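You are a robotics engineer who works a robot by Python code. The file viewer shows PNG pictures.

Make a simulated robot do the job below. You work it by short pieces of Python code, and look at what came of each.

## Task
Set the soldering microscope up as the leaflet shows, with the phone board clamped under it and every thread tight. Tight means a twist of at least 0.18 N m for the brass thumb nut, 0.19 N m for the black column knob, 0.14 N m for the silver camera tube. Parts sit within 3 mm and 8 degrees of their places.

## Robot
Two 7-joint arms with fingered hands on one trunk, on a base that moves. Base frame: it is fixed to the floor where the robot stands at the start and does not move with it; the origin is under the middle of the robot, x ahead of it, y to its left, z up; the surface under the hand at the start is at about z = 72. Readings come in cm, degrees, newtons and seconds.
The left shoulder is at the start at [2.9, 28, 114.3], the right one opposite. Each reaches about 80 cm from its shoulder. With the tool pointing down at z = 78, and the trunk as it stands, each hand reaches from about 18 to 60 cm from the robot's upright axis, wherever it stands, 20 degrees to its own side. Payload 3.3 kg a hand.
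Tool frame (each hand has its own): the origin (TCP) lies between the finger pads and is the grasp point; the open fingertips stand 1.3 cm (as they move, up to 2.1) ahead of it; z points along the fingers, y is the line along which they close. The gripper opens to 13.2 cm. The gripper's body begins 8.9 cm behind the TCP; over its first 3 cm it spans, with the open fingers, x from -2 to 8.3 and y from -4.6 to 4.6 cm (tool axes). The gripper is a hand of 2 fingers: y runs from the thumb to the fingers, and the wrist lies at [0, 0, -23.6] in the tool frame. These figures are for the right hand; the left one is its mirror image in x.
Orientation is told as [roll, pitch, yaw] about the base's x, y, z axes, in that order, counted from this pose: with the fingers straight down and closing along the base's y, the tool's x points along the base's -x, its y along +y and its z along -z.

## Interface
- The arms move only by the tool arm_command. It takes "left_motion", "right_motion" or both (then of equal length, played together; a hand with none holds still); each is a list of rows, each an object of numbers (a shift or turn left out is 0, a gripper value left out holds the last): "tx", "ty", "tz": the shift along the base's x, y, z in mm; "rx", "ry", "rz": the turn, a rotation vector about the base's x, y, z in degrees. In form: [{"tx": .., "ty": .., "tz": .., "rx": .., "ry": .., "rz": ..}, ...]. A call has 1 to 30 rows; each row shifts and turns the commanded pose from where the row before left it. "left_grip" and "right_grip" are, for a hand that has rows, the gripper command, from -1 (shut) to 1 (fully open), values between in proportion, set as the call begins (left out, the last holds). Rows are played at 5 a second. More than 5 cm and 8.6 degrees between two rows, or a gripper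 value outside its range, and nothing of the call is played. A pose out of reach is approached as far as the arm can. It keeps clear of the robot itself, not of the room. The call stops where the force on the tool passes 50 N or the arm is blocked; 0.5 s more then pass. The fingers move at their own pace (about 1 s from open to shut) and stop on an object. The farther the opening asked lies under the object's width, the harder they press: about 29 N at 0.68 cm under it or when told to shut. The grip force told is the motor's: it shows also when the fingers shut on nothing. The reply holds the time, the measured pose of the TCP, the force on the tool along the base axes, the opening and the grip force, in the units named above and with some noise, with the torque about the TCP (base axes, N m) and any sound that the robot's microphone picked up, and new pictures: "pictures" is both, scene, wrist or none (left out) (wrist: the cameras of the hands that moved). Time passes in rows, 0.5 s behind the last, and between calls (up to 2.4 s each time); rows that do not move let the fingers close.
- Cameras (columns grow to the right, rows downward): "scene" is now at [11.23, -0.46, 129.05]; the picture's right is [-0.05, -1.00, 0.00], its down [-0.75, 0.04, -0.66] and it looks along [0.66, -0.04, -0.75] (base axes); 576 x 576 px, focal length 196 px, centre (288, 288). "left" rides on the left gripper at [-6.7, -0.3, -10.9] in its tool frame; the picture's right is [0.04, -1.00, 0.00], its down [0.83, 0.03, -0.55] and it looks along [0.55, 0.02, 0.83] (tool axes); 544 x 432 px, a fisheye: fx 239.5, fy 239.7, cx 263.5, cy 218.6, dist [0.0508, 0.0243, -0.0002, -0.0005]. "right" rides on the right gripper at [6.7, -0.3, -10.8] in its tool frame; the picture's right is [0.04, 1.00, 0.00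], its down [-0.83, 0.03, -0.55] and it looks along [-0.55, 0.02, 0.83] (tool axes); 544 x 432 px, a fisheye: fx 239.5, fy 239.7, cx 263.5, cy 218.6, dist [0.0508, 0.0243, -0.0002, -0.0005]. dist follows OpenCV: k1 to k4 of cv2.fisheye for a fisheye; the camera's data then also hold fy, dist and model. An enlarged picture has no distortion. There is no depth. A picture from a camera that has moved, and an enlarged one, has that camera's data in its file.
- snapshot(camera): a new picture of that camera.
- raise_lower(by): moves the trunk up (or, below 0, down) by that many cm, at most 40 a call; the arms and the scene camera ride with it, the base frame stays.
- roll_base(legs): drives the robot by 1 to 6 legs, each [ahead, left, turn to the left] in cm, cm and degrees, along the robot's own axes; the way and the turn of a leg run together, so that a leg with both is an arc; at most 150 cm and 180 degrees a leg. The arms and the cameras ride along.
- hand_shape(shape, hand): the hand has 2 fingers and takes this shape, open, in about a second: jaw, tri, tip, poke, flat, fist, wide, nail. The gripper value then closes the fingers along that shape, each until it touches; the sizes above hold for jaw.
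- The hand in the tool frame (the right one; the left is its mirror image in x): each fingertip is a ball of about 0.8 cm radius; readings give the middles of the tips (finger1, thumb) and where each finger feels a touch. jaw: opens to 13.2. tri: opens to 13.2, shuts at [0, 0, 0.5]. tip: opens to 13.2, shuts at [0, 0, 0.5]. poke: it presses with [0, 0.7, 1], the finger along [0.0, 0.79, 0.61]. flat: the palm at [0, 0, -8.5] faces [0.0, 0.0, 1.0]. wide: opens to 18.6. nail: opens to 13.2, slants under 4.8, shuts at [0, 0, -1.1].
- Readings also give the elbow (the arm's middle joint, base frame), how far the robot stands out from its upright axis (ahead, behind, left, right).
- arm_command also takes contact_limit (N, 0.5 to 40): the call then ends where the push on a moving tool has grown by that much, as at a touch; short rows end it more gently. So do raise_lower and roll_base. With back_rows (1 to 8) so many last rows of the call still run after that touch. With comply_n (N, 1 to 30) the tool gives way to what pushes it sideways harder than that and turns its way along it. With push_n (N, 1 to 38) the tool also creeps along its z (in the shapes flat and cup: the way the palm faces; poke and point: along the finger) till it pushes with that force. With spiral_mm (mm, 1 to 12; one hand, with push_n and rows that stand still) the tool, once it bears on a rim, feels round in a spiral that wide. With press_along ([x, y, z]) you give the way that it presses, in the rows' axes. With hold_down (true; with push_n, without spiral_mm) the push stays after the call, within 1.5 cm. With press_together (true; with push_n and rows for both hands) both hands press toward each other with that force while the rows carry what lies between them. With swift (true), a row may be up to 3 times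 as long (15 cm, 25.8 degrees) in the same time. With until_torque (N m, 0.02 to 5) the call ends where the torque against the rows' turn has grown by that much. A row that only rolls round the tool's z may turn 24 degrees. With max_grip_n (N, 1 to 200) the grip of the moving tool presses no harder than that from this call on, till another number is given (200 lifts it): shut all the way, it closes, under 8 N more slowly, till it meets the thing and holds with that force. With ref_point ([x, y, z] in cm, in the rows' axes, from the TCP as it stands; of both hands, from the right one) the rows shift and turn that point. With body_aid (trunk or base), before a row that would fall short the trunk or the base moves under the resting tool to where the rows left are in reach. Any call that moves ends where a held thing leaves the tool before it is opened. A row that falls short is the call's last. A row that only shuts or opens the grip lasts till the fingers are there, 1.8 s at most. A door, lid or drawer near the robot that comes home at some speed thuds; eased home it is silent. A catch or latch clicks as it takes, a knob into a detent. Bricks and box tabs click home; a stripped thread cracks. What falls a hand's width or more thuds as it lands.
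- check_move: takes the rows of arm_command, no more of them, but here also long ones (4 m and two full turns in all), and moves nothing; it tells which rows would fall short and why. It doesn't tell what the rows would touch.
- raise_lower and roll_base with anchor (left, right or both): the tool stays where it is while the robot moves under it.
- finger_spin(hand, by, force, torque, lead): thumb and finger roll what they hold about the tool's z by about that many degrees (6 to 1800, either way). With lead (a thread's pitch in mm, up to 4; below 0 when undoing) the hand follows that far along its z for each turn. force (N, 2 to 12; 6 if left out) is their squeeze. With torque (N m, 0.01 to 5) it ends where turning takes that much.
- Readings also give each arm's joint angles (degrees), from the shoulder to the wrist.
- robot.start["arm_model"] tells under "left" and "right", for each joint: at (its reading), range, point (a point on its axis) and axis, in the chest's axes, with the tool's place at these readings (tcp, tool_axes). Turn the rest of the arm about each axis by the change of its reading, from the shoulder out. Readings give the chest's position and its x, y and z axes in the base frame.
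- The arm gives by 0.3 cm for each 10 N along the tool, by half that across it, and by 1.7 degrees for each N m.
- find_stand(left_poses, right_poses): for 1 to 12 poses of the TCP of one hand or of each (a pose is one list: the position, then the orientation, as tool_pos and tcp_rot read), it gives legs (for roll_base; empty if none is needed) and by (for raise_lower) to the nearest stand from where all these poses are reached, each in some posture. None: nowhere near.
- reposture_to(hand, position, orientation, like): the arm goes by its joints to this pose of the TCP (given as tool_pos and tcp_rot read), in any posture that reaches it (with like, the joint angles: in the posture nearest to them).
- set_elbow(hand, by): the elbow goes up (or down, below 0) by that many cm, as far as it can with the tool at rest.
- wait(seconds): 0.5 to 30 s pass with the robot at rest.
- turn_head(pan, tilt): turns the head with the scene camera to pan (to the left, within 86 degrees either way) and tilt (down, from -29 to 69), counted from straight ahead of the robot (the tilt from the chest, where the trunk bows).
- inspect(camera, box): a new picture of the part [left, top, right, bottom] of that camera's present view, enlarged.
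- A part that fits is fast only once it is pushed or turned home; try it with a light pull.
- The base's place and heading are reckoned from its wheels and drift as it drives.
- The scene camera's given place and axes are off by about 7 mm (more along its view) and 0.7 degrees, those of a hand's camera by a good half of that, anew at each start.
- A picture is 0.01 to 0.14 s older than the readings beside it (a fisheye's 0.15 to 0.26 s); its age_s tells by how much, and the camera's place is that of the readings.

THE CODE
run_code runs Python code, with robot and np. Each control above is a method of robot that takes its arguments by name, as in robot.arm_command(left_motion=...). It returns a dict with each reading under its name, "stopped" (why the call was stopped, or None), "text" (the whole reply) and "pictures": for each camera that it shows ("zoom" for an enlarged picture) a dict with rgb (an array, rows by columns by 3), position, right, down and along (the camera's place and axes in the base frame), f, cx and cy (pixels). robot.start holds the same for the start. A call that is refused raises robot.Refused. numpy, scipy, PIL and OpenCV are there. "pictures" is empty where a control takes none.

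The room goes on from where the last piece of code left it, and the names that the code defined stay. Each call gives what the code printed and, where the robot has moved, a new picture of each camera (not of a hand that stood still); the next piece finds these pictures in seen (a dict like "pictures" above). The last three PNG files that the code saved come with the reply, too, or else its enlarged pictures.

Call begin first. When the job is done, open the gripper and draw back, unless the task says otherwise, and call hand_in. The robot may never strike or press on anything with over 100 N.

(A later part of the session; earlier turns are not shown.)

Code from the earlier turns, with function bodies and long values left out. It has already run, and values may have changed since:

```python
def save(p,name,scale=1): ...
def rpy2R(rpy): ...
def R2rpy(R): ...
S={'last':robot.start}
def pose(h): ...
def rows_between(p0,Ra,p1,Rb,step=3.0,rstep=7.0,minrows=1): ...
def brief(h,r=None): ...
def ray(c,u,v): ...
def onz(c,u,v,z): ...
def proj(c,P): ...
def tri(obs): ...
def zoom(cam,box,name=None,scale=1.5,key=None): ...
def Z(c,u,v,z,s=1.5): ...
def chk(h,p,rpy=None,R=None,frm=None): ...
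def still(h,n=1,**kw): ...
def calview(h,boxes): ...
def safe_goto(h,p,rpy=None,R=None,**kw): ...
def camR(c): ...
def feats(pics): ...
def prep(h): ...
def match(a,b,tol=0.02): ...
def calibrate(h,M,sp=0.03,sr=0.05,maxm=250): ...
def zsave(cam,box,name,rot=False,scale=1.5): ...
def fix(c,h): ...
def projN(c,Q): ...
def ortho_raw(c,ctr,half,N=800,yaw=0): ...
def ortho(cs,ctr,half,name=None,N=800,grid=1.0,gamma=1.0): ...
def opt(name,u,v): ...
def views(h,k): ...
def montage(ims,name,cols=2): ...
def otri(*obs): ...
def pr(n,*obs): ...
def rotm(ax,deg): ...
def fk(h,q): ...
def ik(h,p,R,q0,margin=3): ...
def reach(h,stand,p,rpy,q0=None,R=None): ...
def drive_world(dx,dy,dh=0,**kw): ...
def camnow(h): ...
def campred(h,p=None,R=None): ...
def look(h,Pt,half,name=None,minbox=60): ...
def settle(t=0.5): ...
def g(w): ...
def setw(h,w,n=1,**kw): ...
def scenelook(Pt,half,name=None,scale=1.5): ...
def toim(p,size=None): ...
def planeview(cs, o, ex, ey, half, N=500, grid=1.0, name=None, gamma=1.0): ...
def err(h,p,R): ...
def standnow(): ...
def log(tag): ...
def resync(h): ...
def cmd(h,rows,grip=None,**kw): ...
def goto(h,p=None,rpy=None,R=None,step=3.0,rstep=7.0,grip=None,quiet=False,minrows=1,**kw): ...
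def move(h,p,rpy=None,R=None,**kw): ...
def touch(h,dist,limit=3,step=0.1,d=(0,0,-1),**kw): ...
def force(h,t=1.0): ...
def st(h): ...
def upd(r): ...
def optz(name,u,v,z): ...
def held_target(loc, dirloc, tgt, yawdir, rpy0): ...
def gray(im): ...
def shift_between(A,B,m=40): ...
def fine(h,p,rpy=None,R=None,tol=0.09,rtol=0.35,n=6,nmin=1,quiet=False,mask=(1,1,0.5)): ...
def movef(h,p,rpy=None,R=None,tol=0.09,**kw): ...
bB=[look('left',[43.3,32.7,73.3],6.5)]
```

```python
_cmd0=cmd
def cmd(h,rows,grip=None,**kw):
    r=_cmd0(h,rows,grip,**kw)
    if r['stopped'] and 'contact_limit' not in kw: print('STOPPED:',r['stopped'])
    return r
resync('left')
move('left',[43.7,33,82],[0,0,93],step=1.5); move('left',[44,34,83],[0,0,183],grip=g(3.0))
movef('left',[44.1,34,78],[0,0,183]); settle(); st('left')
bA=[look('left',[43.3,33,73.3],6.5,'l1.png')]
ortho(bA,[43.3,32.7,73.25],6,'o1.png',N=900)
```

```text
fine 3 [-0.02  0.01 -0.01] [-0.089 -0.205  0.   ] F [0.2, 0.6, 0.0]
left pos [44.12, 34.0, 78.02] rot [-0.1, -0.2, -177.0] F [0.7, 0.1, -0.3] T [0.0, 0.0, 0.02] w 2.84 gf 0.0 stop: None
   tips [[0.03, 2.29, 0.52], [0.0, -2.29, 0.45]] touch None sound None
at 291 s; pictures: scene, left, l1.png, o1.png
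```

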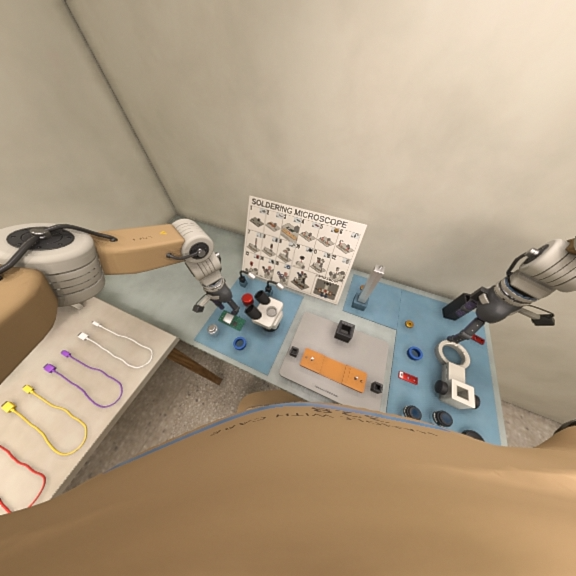

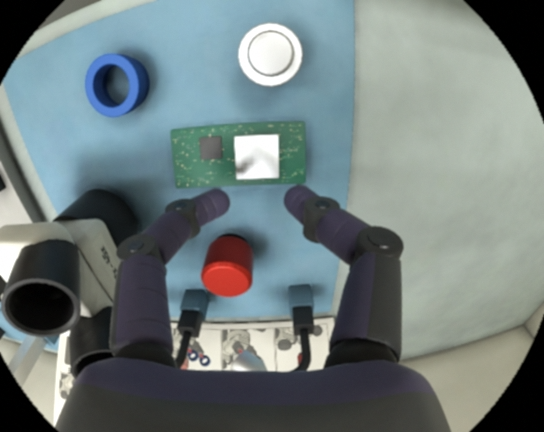

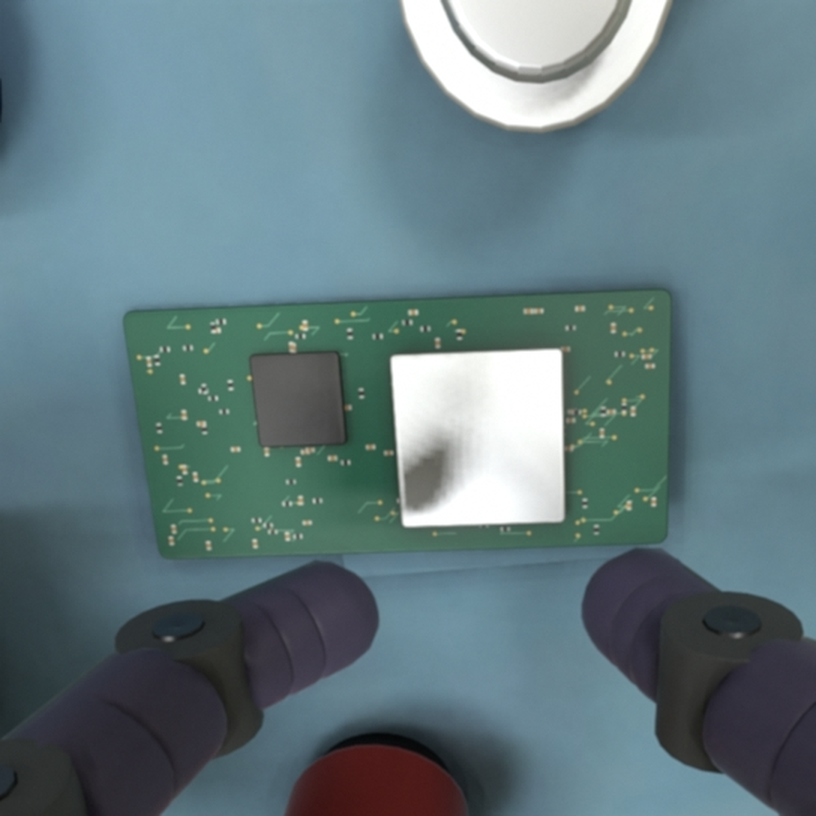

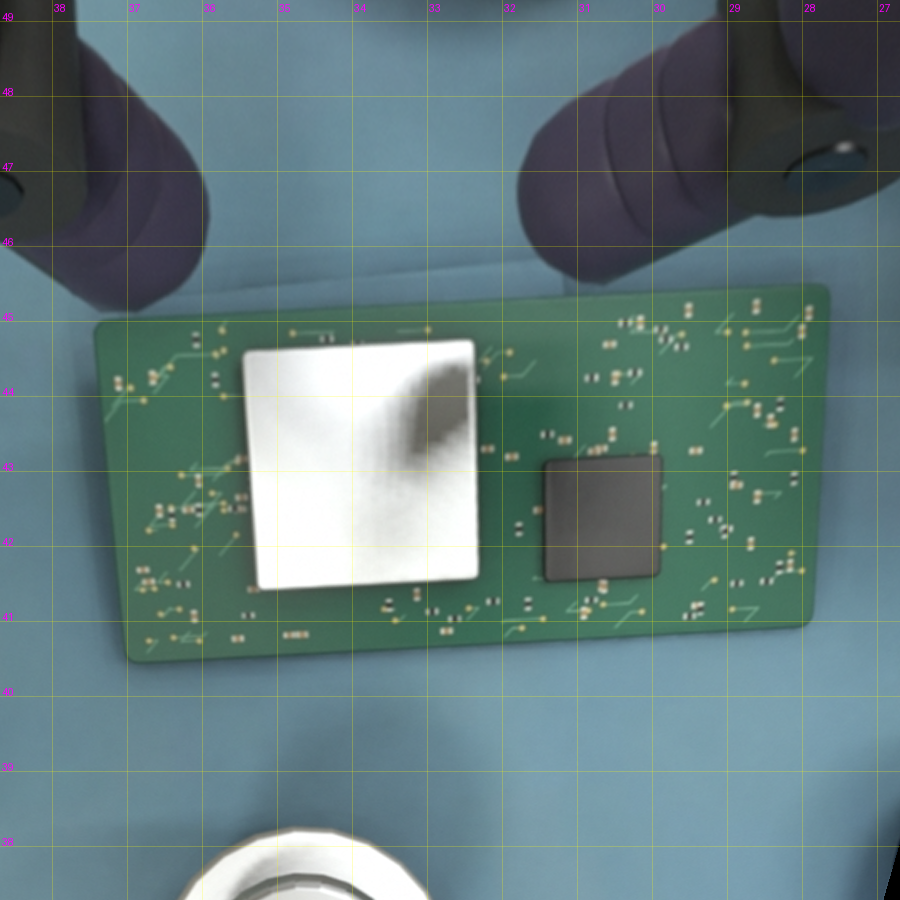

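```python
movef('left',[44.2,33.9,75.4],[0,0,183],step=1)
r=touch('left',1.2,2.0,0.05); settle(); st('left')
r=still('left',6,push_n=2.5); st('left')
bA=[look('left',[43.3,33,73.3],6.5)]
ortho(bA,[43.3,32.7,73.25],6,'o1.png',N=900)
scenelook([43.3,32.5,73],6.5,'s1.png')
```

```text
fine 2 [-0.05  0.02 -0.1 ] [-0.089 -0.205  0.   ] F [-0.9, -0.7, 0.5]
left pos [44.11, 33.93, 74.65] rot [-0.1, -0.2, -177.0] F [0.9, 0.2, 0.1] T [-0.02, -0.01, 0.0] w 2.88 gf 0.0 stop: stopped in row 16 (left hand): the force on the tool changed by as much as was asked; the commanded pose now lies on the row's line, as far along as the tool got
left pos [44.1, 33.93, 74.65] rot [-0.1, -0.2, -177.0] F [-0.3, -0.2, 1.0] T [-0.04, 0.03, 0.02] w 3.16 gf 0.1 stop: None
   tips [[0.03, 2.29, 0.52], [-0.01, -2.35, 0.3]] touch [[0.28, 2.14, 1.52], None] sound None
left pos [44.06, 33.95, 74.62] rot [0.0, -0.2, -177.0] F [0.6, 0.2, 3.2] T [0.05, -0.01, 0.0] w 3.04 gf 0.0 stop: None
   tips [[0.03, 2.29, 0.52], [0.04, -2.31, 0.48]] touch [[0.23, 2.14, 1.3], [0.09, -2.62, 1.43]] sound None
at 298 s; pictures: scene, left, o1.png, s1.png
```

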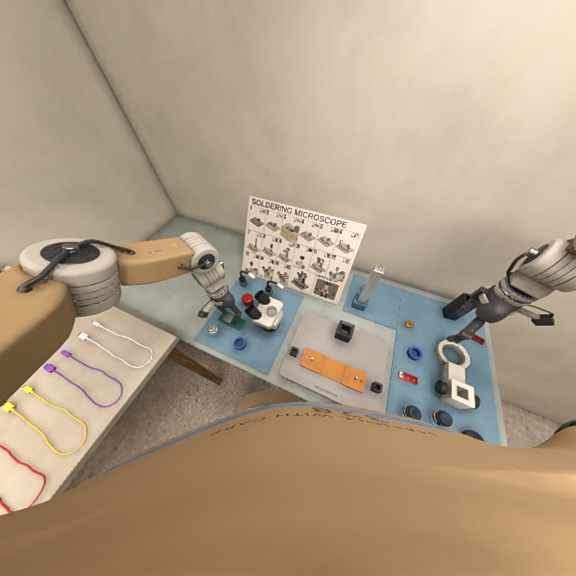

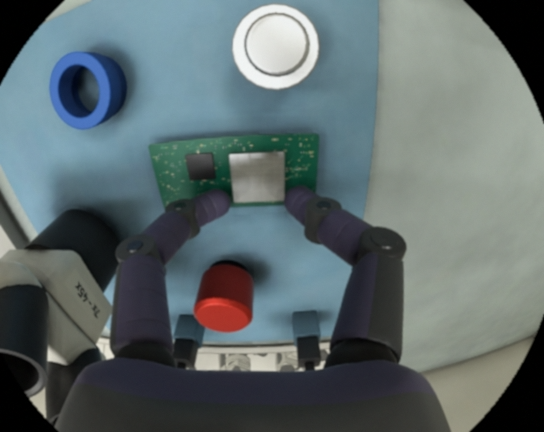

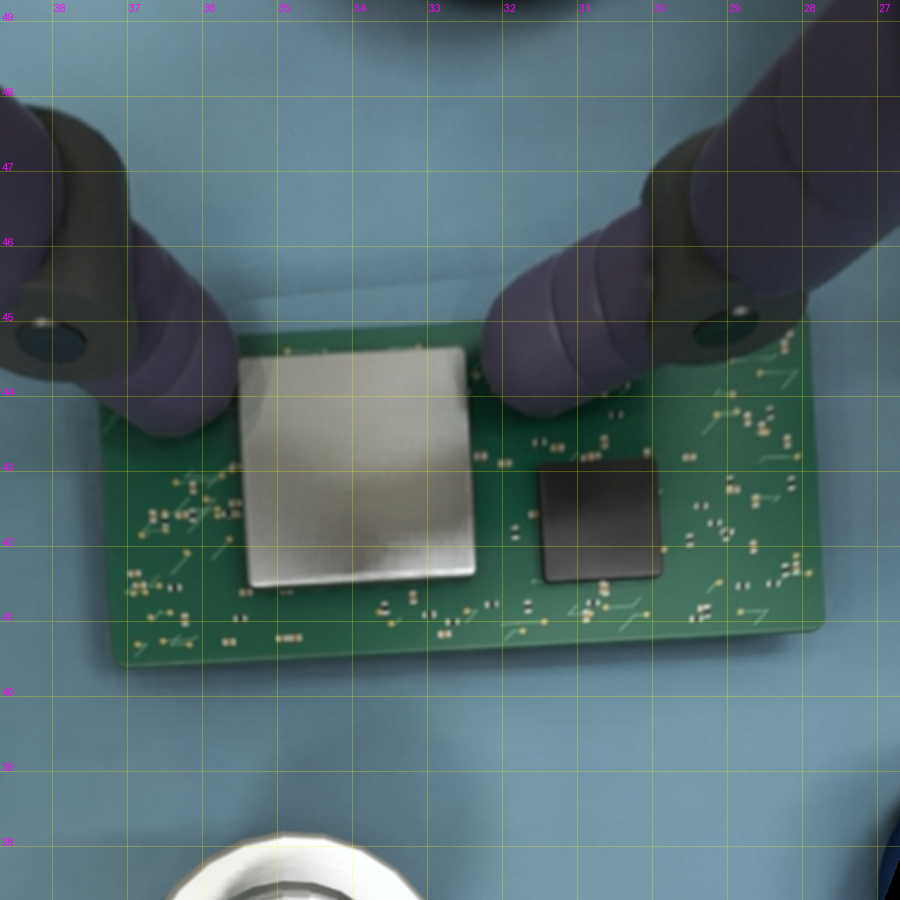

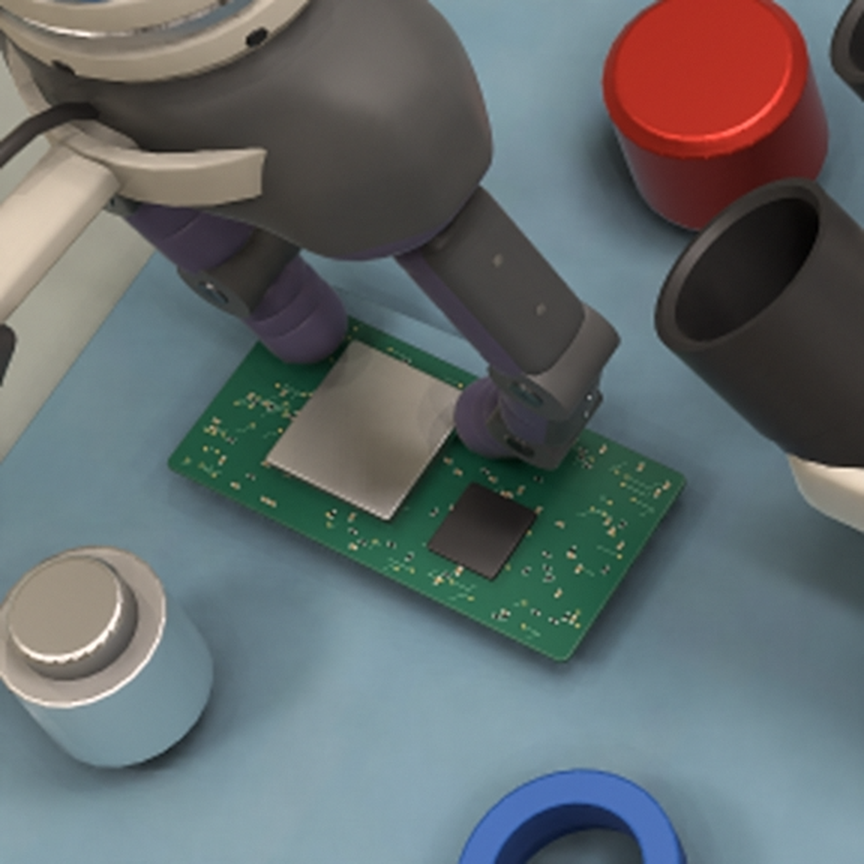

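```python
r=cmd('left',[dict(tx=1.0)]*11,push_n=2.5); st('left')
bA=[look('left',[43.8,33,73.3],6.5)]
ortho(bA,[43.3,32.7,73.25],6,'o1.png',N=900)
scenelook([43.3,32.5,73],6.5,'s1.png')
```

```text
left pos [45.17, 33.94, 74.61] rot [-0.1, 0.1, -177.1] F [-0.2, -0.8, 3.3] T [-0.06, 0.03, -0.02] w 2.92 gf 0.1 stop: None
   tips [[0.03, 2.29, 0.52], [0.04, -2.31, 0.48]] touch [[-0.32, 2.16, 1.41], None] sound None
at 301 s; pictures: scene, left, o1.png, s1.png
```

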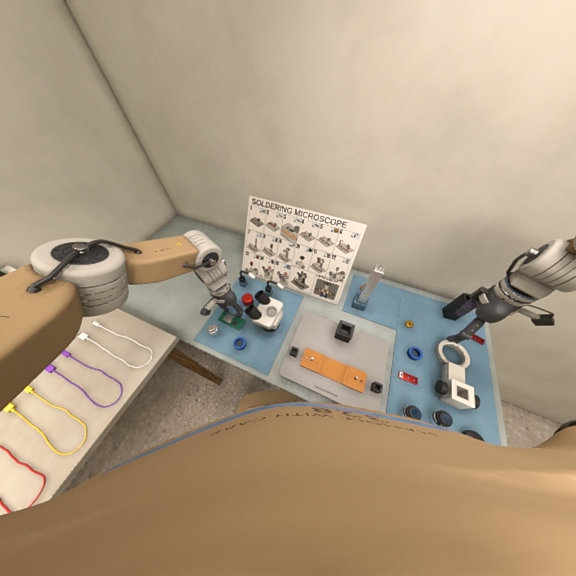

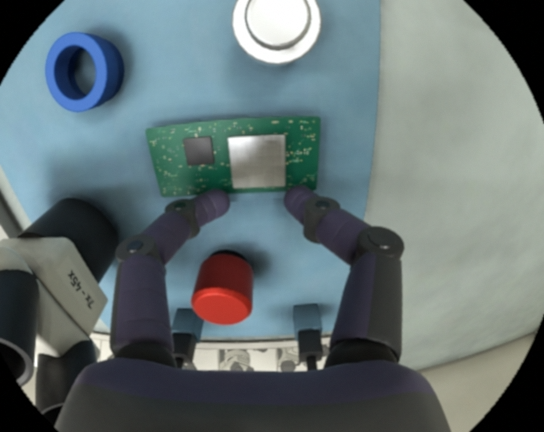

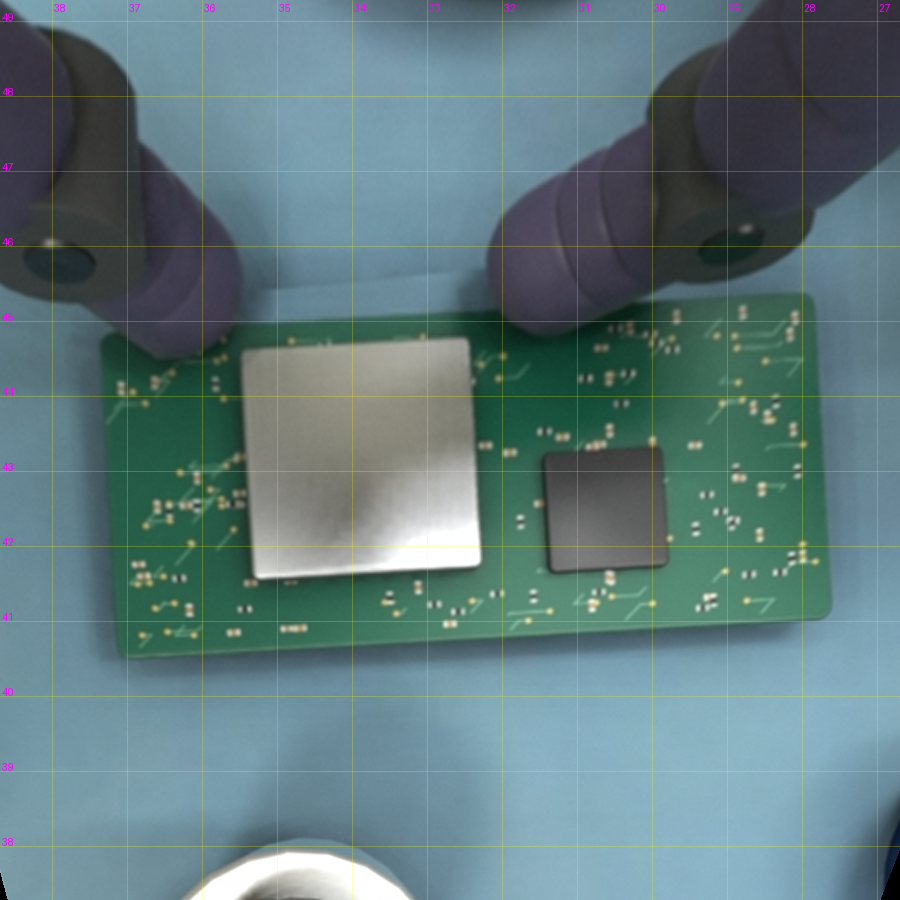

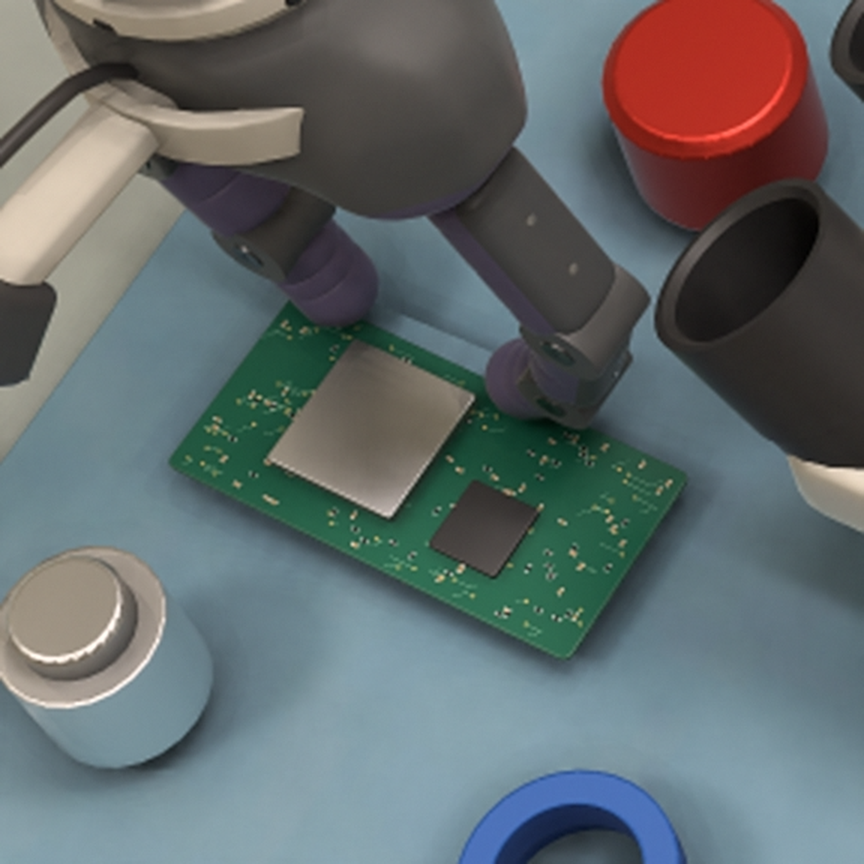

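```python
r=cmd('left',[dict(tz=1.2)]*2); st('left')
r=cmd('left',[dict(tx=-4.0)]*3); st('left')
r=still('left',6,push_n=3); st('left')
r=cmd('left',[dict(tx=0)]*6,grip=g(1.6),max_grip_n=3,push_n=3); st('left')
bA=[look('left',[43.8,33,73.3],6.5)]
ortho(bA,[43.3,32.7,73.25],6,'o1.png',N=900)
scenelook([43.3,32.5,73],6.5,'s1.png')
```

```text
left pos [45.3, 33.97, 74.69] rot [-0.1, 0.1, -177.1] F [-0.5, -0.2, 1.5] T [0.0, 0.01, -0.01] w 2.89 gf 0.0 stop: None
   tips [[0.0, 2.34, 0.63], [-0.01, -2.44, 0.59]] touch [[-0.4, 2.29, 1.55], None] sound None
left pos [44.07, 33.81, 74.72] rot [-0.2, 0.1, -177.1] F [-0.5, 0.2, 1.2] T [0.01, 0.01, 0.01] w 3.16 gf 0.0 stop: None
   tips [[-0.04, 2.37, 0.49], [-0.01, -2.44, 0.59]] touch None sound None
left pos [44.03, 33.96, 74.6] rot [-0.2, 0.1, -177.1] F [-0.4, 0.1, 2.4] T [0.01, -0.01, -0.01] w 2.66 gf 1.2 stop: None
   tips [[-0.02, 1.83, 0.32], [-0.04, -1.99, 0.4]] touch [[0.0, 1.42, 1.0], [-0.08, -1.87, 1.21]] sound None
left pos [43.99, 33.93, 74.66] rot [-0.2, 0.1, -177.1] F [0.3, -1.0, 3.1] T [-0.01, -0.01, 0.02] w 2.18 gf 3.1 stop: None
   tips [[-0.02, 1.6, 0.35], [0.02, -1.61, 0.35]] touch [[-0.02, 1.45, 1.14], [0.01, -1.57, 1.13]] sound None
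at 306 s; pictures: scene, left, o1.png, s1.png
```

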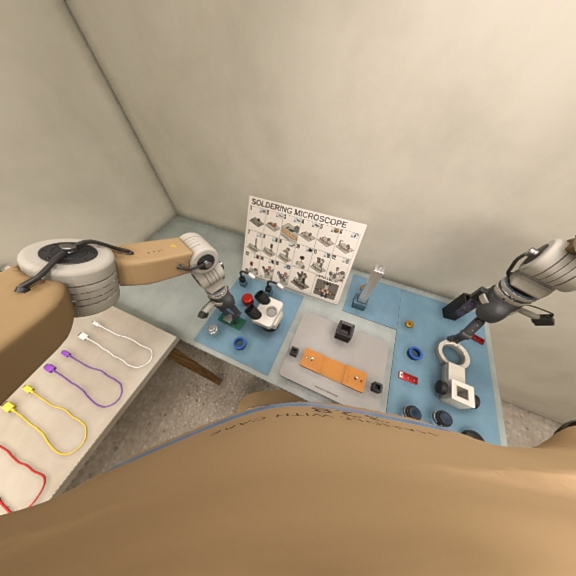

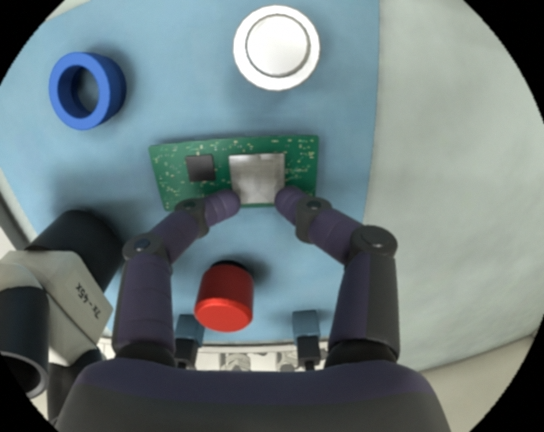

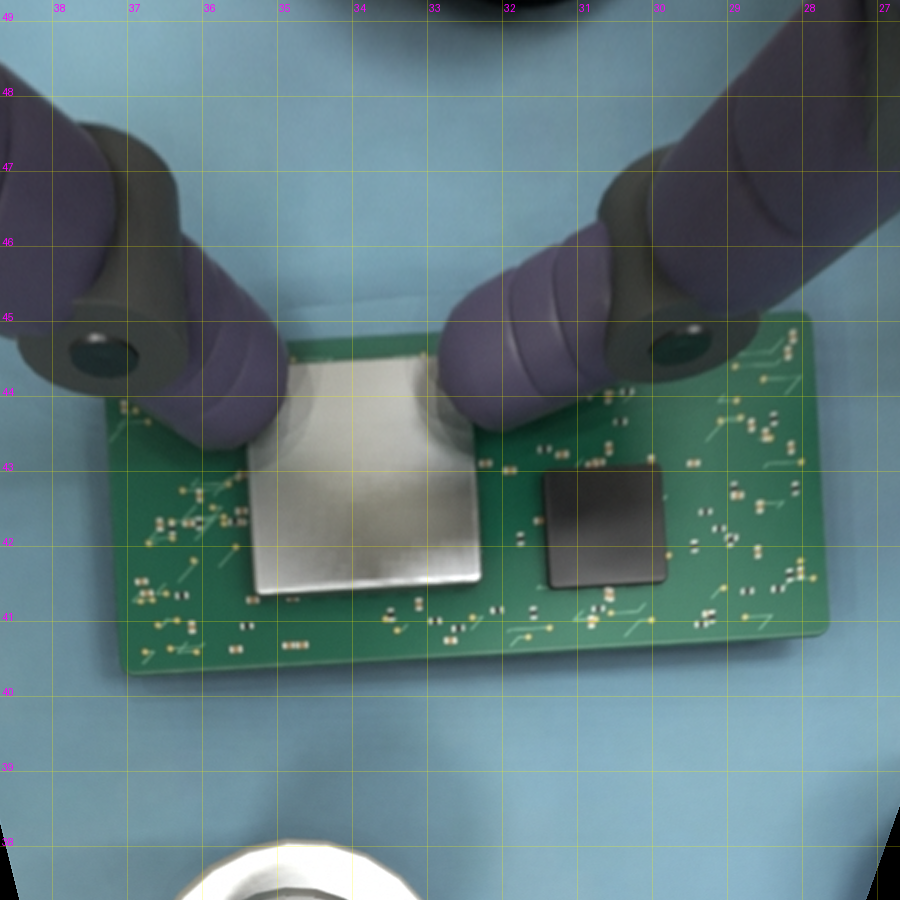

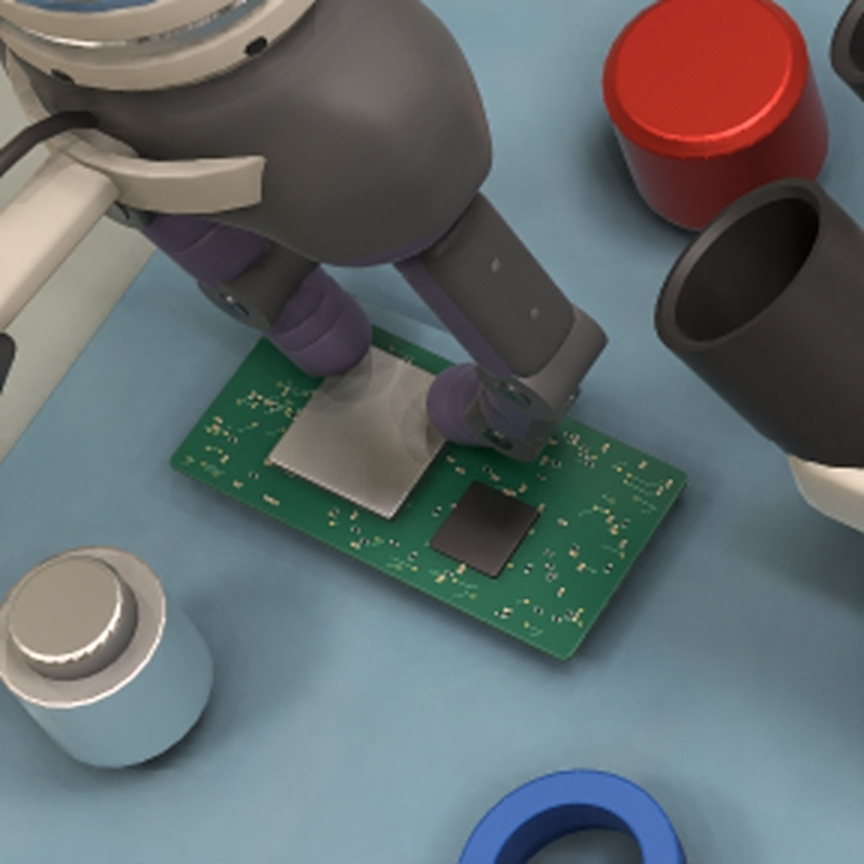

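```python
r=cmd('left',[dict(tx=1.0)]*12,push_n=1.5); st('left')
bA=[look('left',[43.8,33,73.3],6.5)]
ortho(bA,[43.3,32.7,73.25],6,'o1.png',N=900)
scenelook([43.3,32.5,73],6.5,'s1.png')
```

```text
left pos [45.42, 33.9, 74.73] rot [-0.2, 0.1, -177.1] F [-0.6, 0.7, 1.9] T [-0.01, 0.01, 0.03] w 2.0 gf 3.0 stop: None
   tips [[0.07, 1.43, 0.42], [0.02, -1.61, 0.35]] touch [[-0.12, 1.3, 1.19], [0.06, -1.53, 1.16]] sound None
at 308 s; pictures: scene, left, o1.png, s1.png
```

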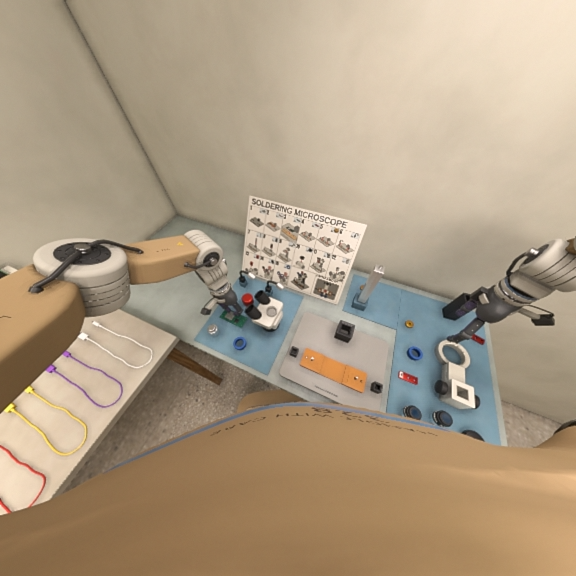

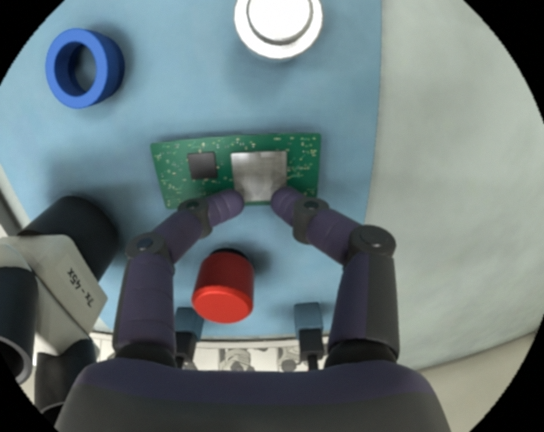

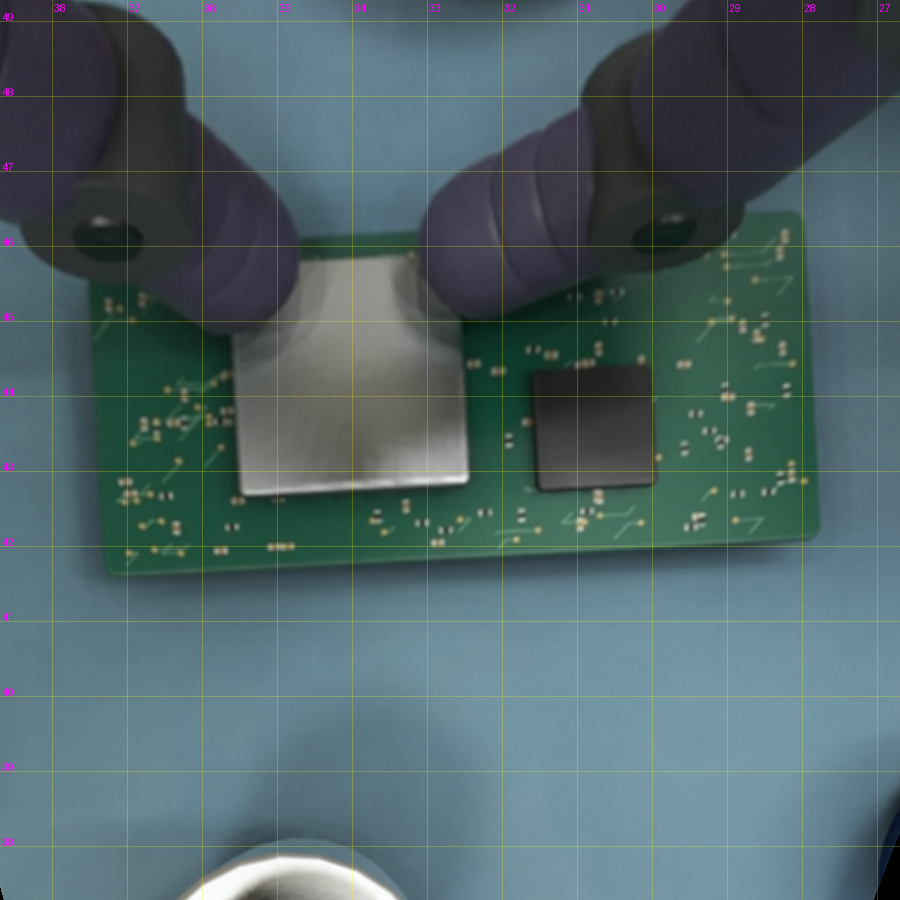

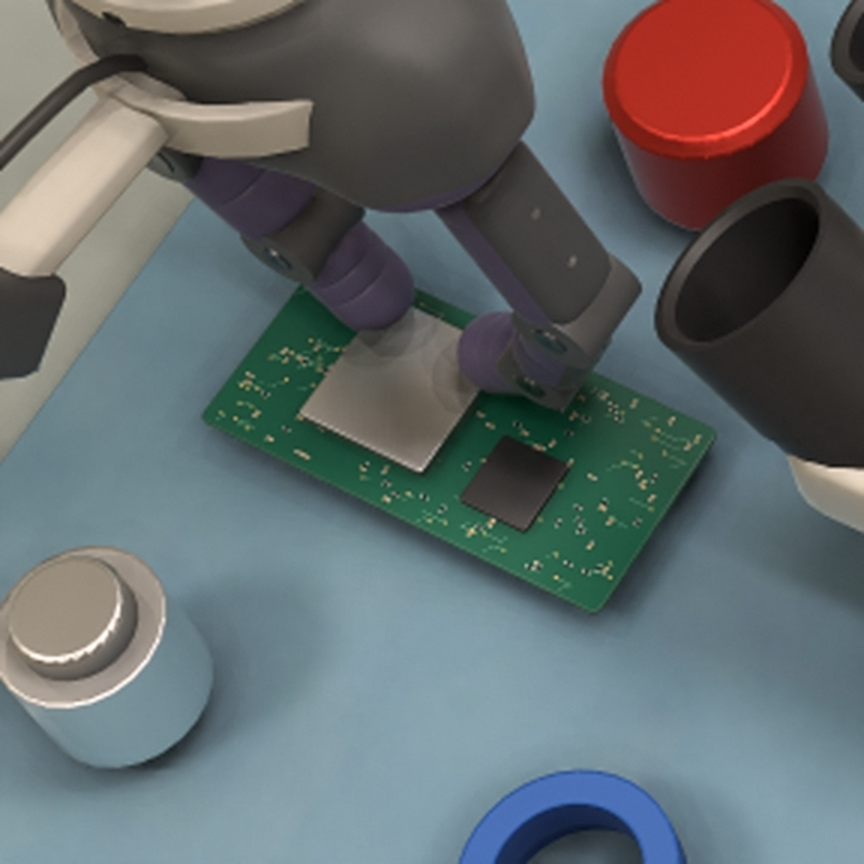

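```python
setw('left',3.2,2,max_grip_n=5); cmd('left',[dict(tz=4)]*4); resync('left')
move('left',[44,33.5,83],[0,0,183],step=1.5); move('left',[44,32.8,83],[0,0,93],grip=g(5.3))
movef('left',[44.04,32.75,79.5],[0,0,93.1])
r=goto('left',[44.04,32.75,74.3],step=0.3,contact_limit=3)
r=touch('left',1.0,2.0,0.05); settle(); st('left')
bB=[look('left',[44,32.7,73.4],6.5)]
ortho(bB,[44,32.7,73.24],6,'o2.png',N=900)
scenelook([44,32.5,75],8,'s1.png')
```

```text
fine 1 [-0.06 -0.03 -0.07] [-0.006  0.1   -0.2  ] F [0.3, -0.4, -0.3]
left pos [43.96, 32.76, 74.35] rot [0.0, 0.0, 93.3] F [0.1, -0.2, -0.6] T [0.01, -0.02, 0.0] w 5.3 gf 0.1 stop: None
left pos [43.97, 32.71, 73.92] rot [0.0, 0.0, 93.3] F [0.0, 0.4, -0.3] T [0.0, 0.0, -0.05] w 5.3 gf 0.1 stop: stopped in row 11 (left hand): the force on the tool changed by as much as was asked; the commanded pose now lies on the row's line, as far along as the tool got
left pos [43.99, 32.74, 73.89] rot [0.0, 0.0, 93.3] F [0.2, -0.3, 1.1] T [0.0, 0.0, 0.0] w 5.3 gf 0.1 stop: None
   tips [[0.03, 3.47, 0.58], [-0.01, -3.54, 0.51]] touch [[0.0, 3.49, 1.5], None] sound None
at 324 s; pictures: scene, left, o2.png, s1.png
```

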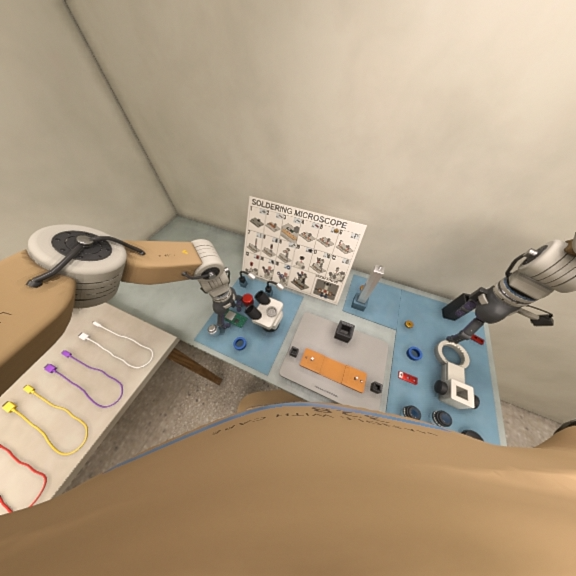

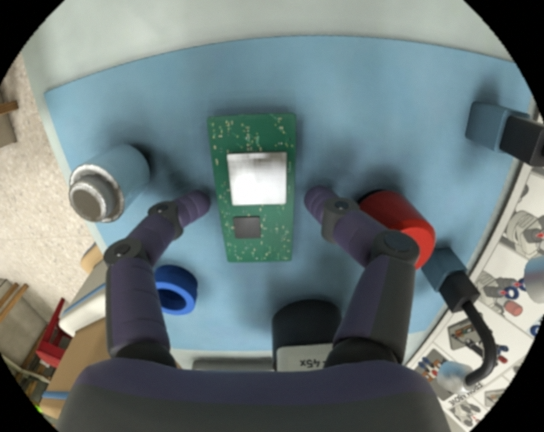

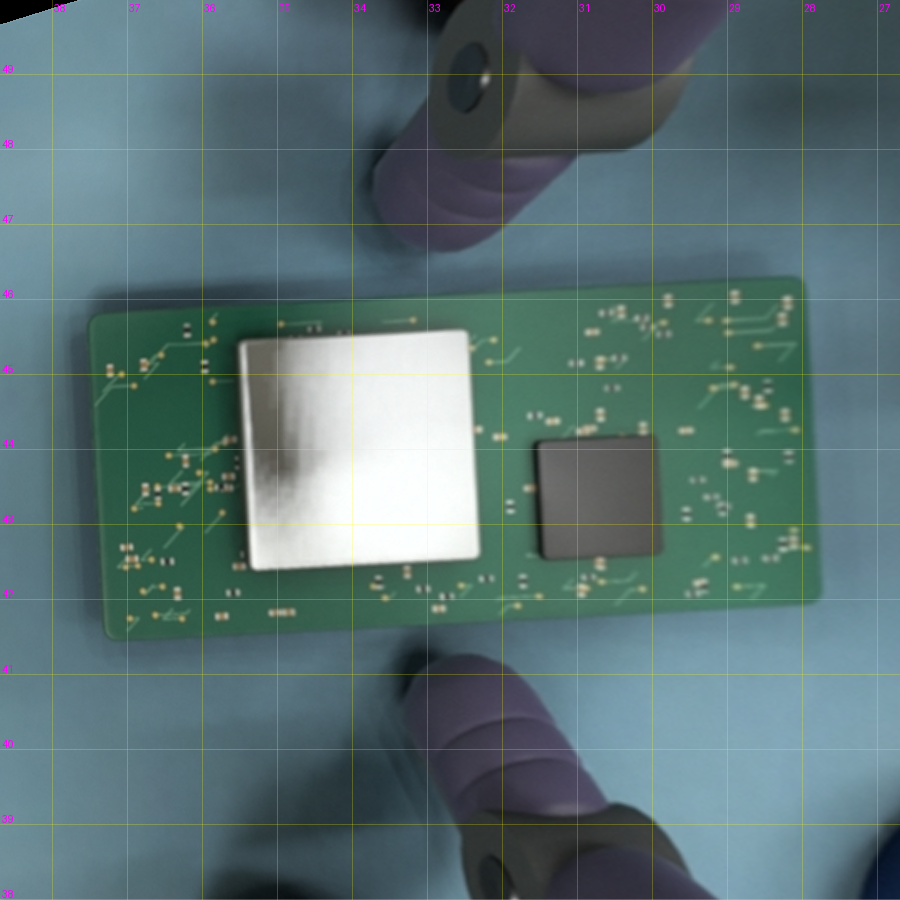

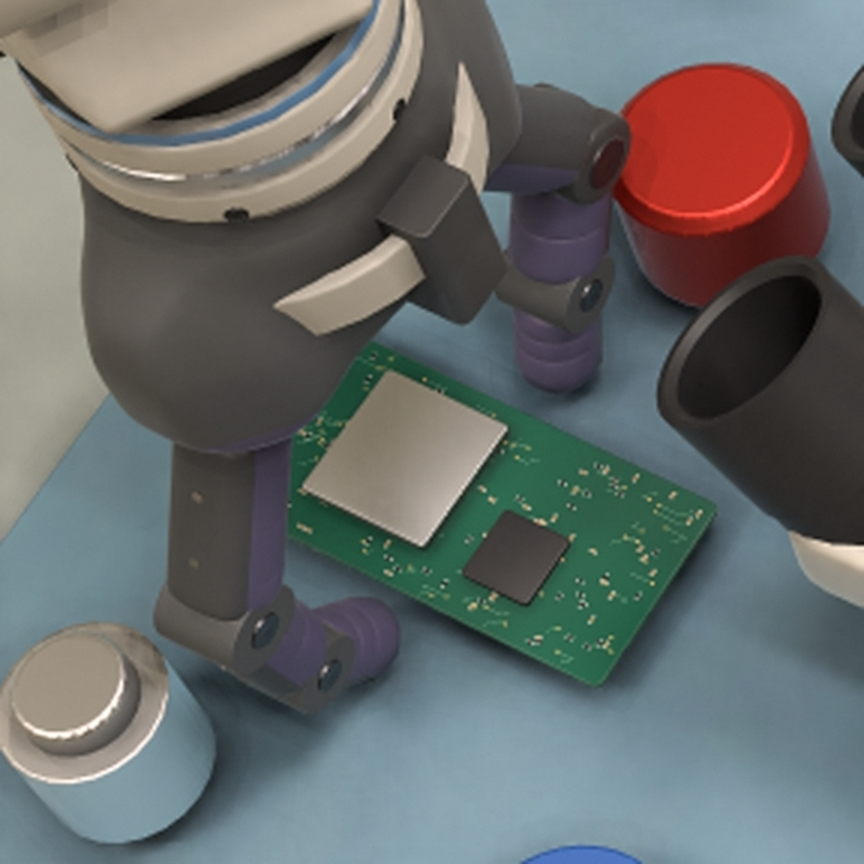

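```python
r=cmd('left',[dict(tx=0)]*8,grip=-1,max_grip_n=5,push_n=1.5); st('left'); settle(1); st('left')
t=S['last'].get('left_touch'); tips=S['last']['left_fingertips']
bB=[look('left',[44,32.7,73.4],6.5)]
ortho(bB,[44,32.7,73.24],6,'o2.png',N=900)
scenelook([44,32.5,75],8,'s1.png')
```

```text
left pos [44.05, 32.65, 73.94] rot [-0.1, 0.0, 93.3] F [0.4, -0.7, 2.1] T [0.02, -0.04, 0.0] w 3.88 gf 5.1 stop: None
   tips [[0.05, 2.79, 0.58], [-0.01, -2.74, 0.54]] touch [[-0.02, 2.2, 0.82], [0.0, -2.21, 0.82]] sound None
left pos [44.05, 32.64, 73.94] rot [-0.1, 0.0, 93.3] F [0.1, 0.0, 2.0] T [-0.01, -0.02, 0.04] w 3.88 gf 4.8 stop: None
   tips [[0.05, 2.79, 0.58], [-0.01, -2.74, 0.54]] touch [[-0.03, 2.21, 0.82], [-0.05, -2.17, 0.77]] sound None
at 327 s; pictures: scene, left, o2.png, s1.png
```

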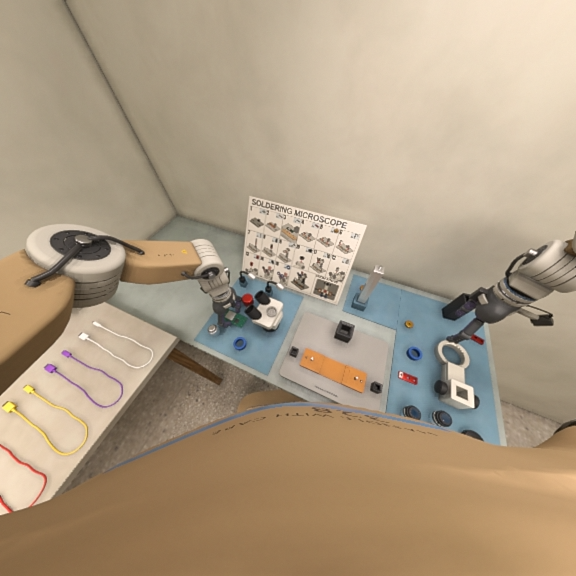

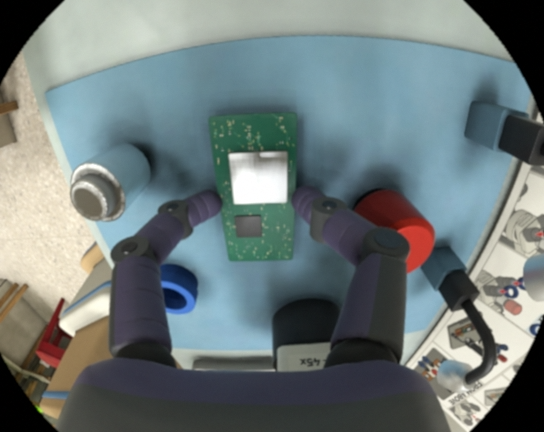

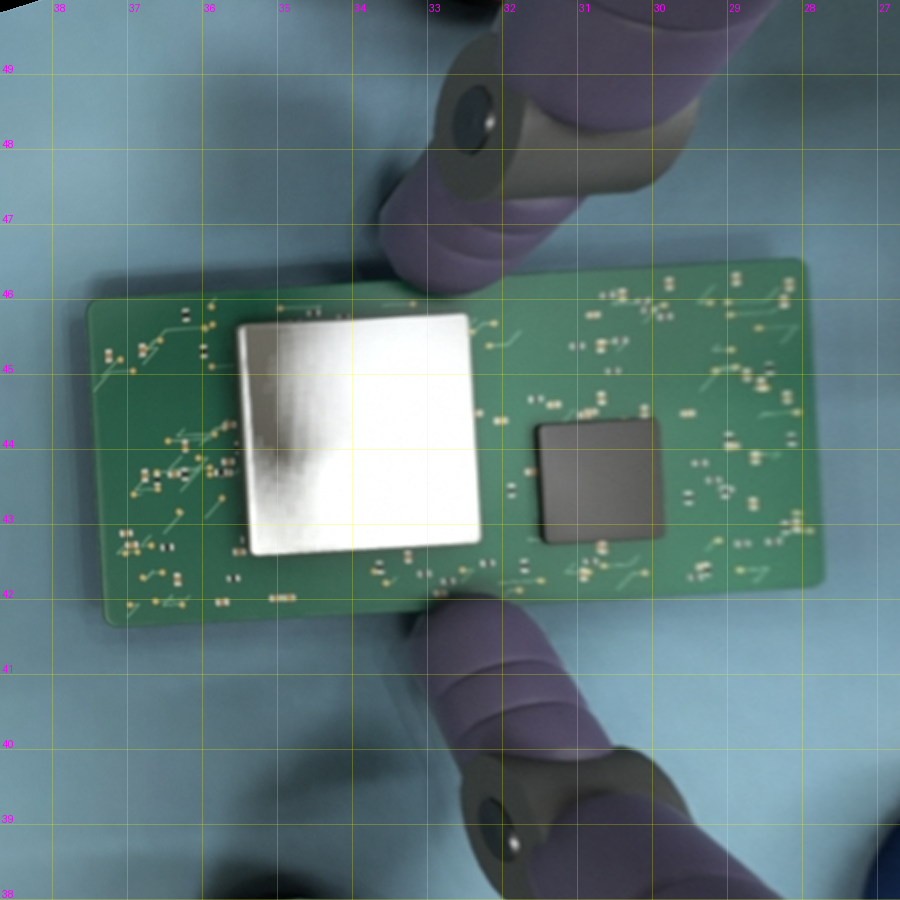

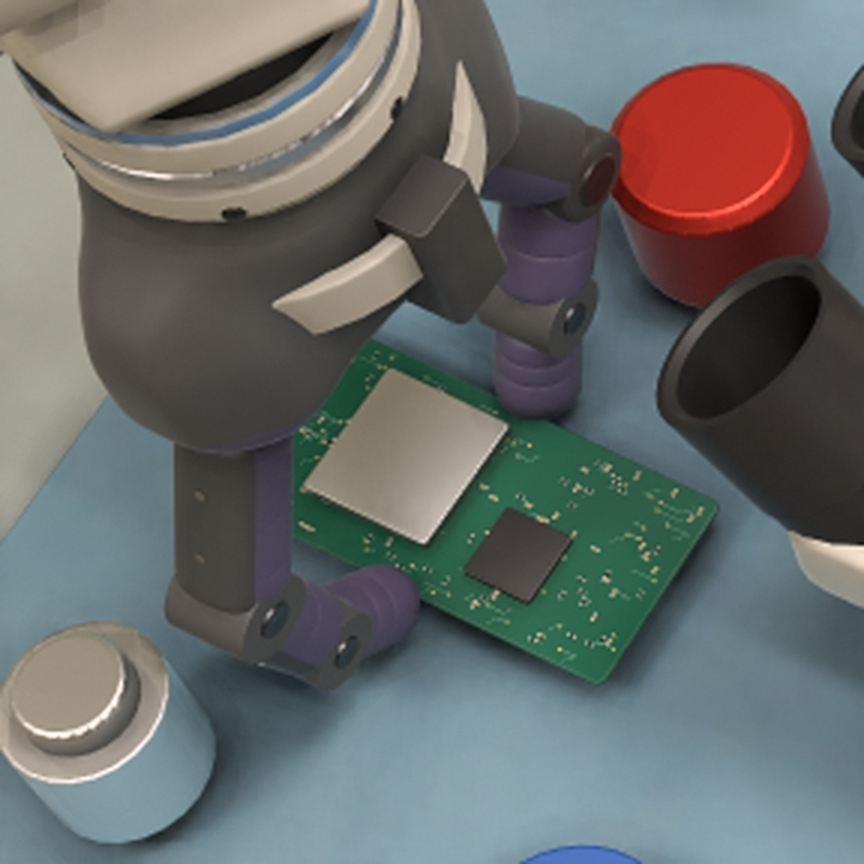

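```python
r=cmd('left',[dict(tx=0)]*2,grip=g(3.55),max_grip_n=5); st('left')
for i in range(3):
    cmd('left',[dict(tz=1.5)]); st('left')
settle(2); st('left'); settle(3); st('left')
bB=[look('left',[44,32.7,73.6],6.5)]
ortho(bB,[44,32.7,pose('left')[0][2]-0.72],6,'o2.png',N=900)
scenelook([44,32.5,75],8,'s1.png')
```

```text
left pos [44.05, 32.64, 73.94] rot [-0.1, 0.0, 93.3] F [0.4, 0.7, 3.5] T [0.03, 0.03, -0.02] w 3.88 gf 5.1 stop: None
   tips [[0.05, 2.79, 0.58], [-0.01, -2.74, 0.54]] touch [[-0.03, 2.22, 0.77], [-0.06, -2.23, 0.85]] sound None
left pos [44.09, 32.67, 74.11] rot [-0.1, 0.0, 93.3] F [0.3, 0.0, 3.2] T [0.01, 0.01, 0.0] w 3.66 gf 5.5 stop: None
   tips [[-0.07, 2.54, 0.52], [-0.01, -2.56, 0.47]] touch [[0.04, 2.2, 0.99], [-0.06, -2.23, 0.97]] sound None
left pos [44.18, 32.61, 74.38] rot [0.0, 0.0, 93.4] F [-1.0, -0.1, 4.1] T [0.0, -0.02, 0.01] w 3.39 gf 2.0 stop: None
   tips [[-0.03, 2.17, 0.4], [0.05, -2.21, 0.28]] touch [[-0.22, 2.18, 1.2], [0.05, -2.0, 1.05]] sound None
left pos [44.05, 32.56, 74.51] rot [0.0, 0.0, 93.3] F [0.3, 0.8, 0.0] T [-0.01, -0.01, -0.01] w 3.15 gf 0.8 stop: None
   tips [[0.09, 2.27, 0.48], [-0.01, -2.37, 0.37]] touch [[0.03, 2.01, 1.2], None] sound None
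left pos [44.07, 32.59, 74.48] rot [0.0, 0.0, 93.3] F [-0.8, 0.4, 0.1] T [0.0, 0.0, 0.0] w 3.54 gf 0.5 stop: None
   tips [[0.01, 2.45, 0.46], [-0.04, -2.5, 0.42]] touch None sound None
left pos [44.07, 32.59, 74.48] rot [0.0, 0.0, 93.3] F [-0.6, 0.4, -0.5] T [0.0, -0.05, 0.0] w 3.54 gf 0.6 stop: None
   tips [[0.01, 2.45, 0.46], [-0.04, -2.5, 0.42]] touch None sound None
at 335 s; pictures: scene, left, o2.png, s1.png
```

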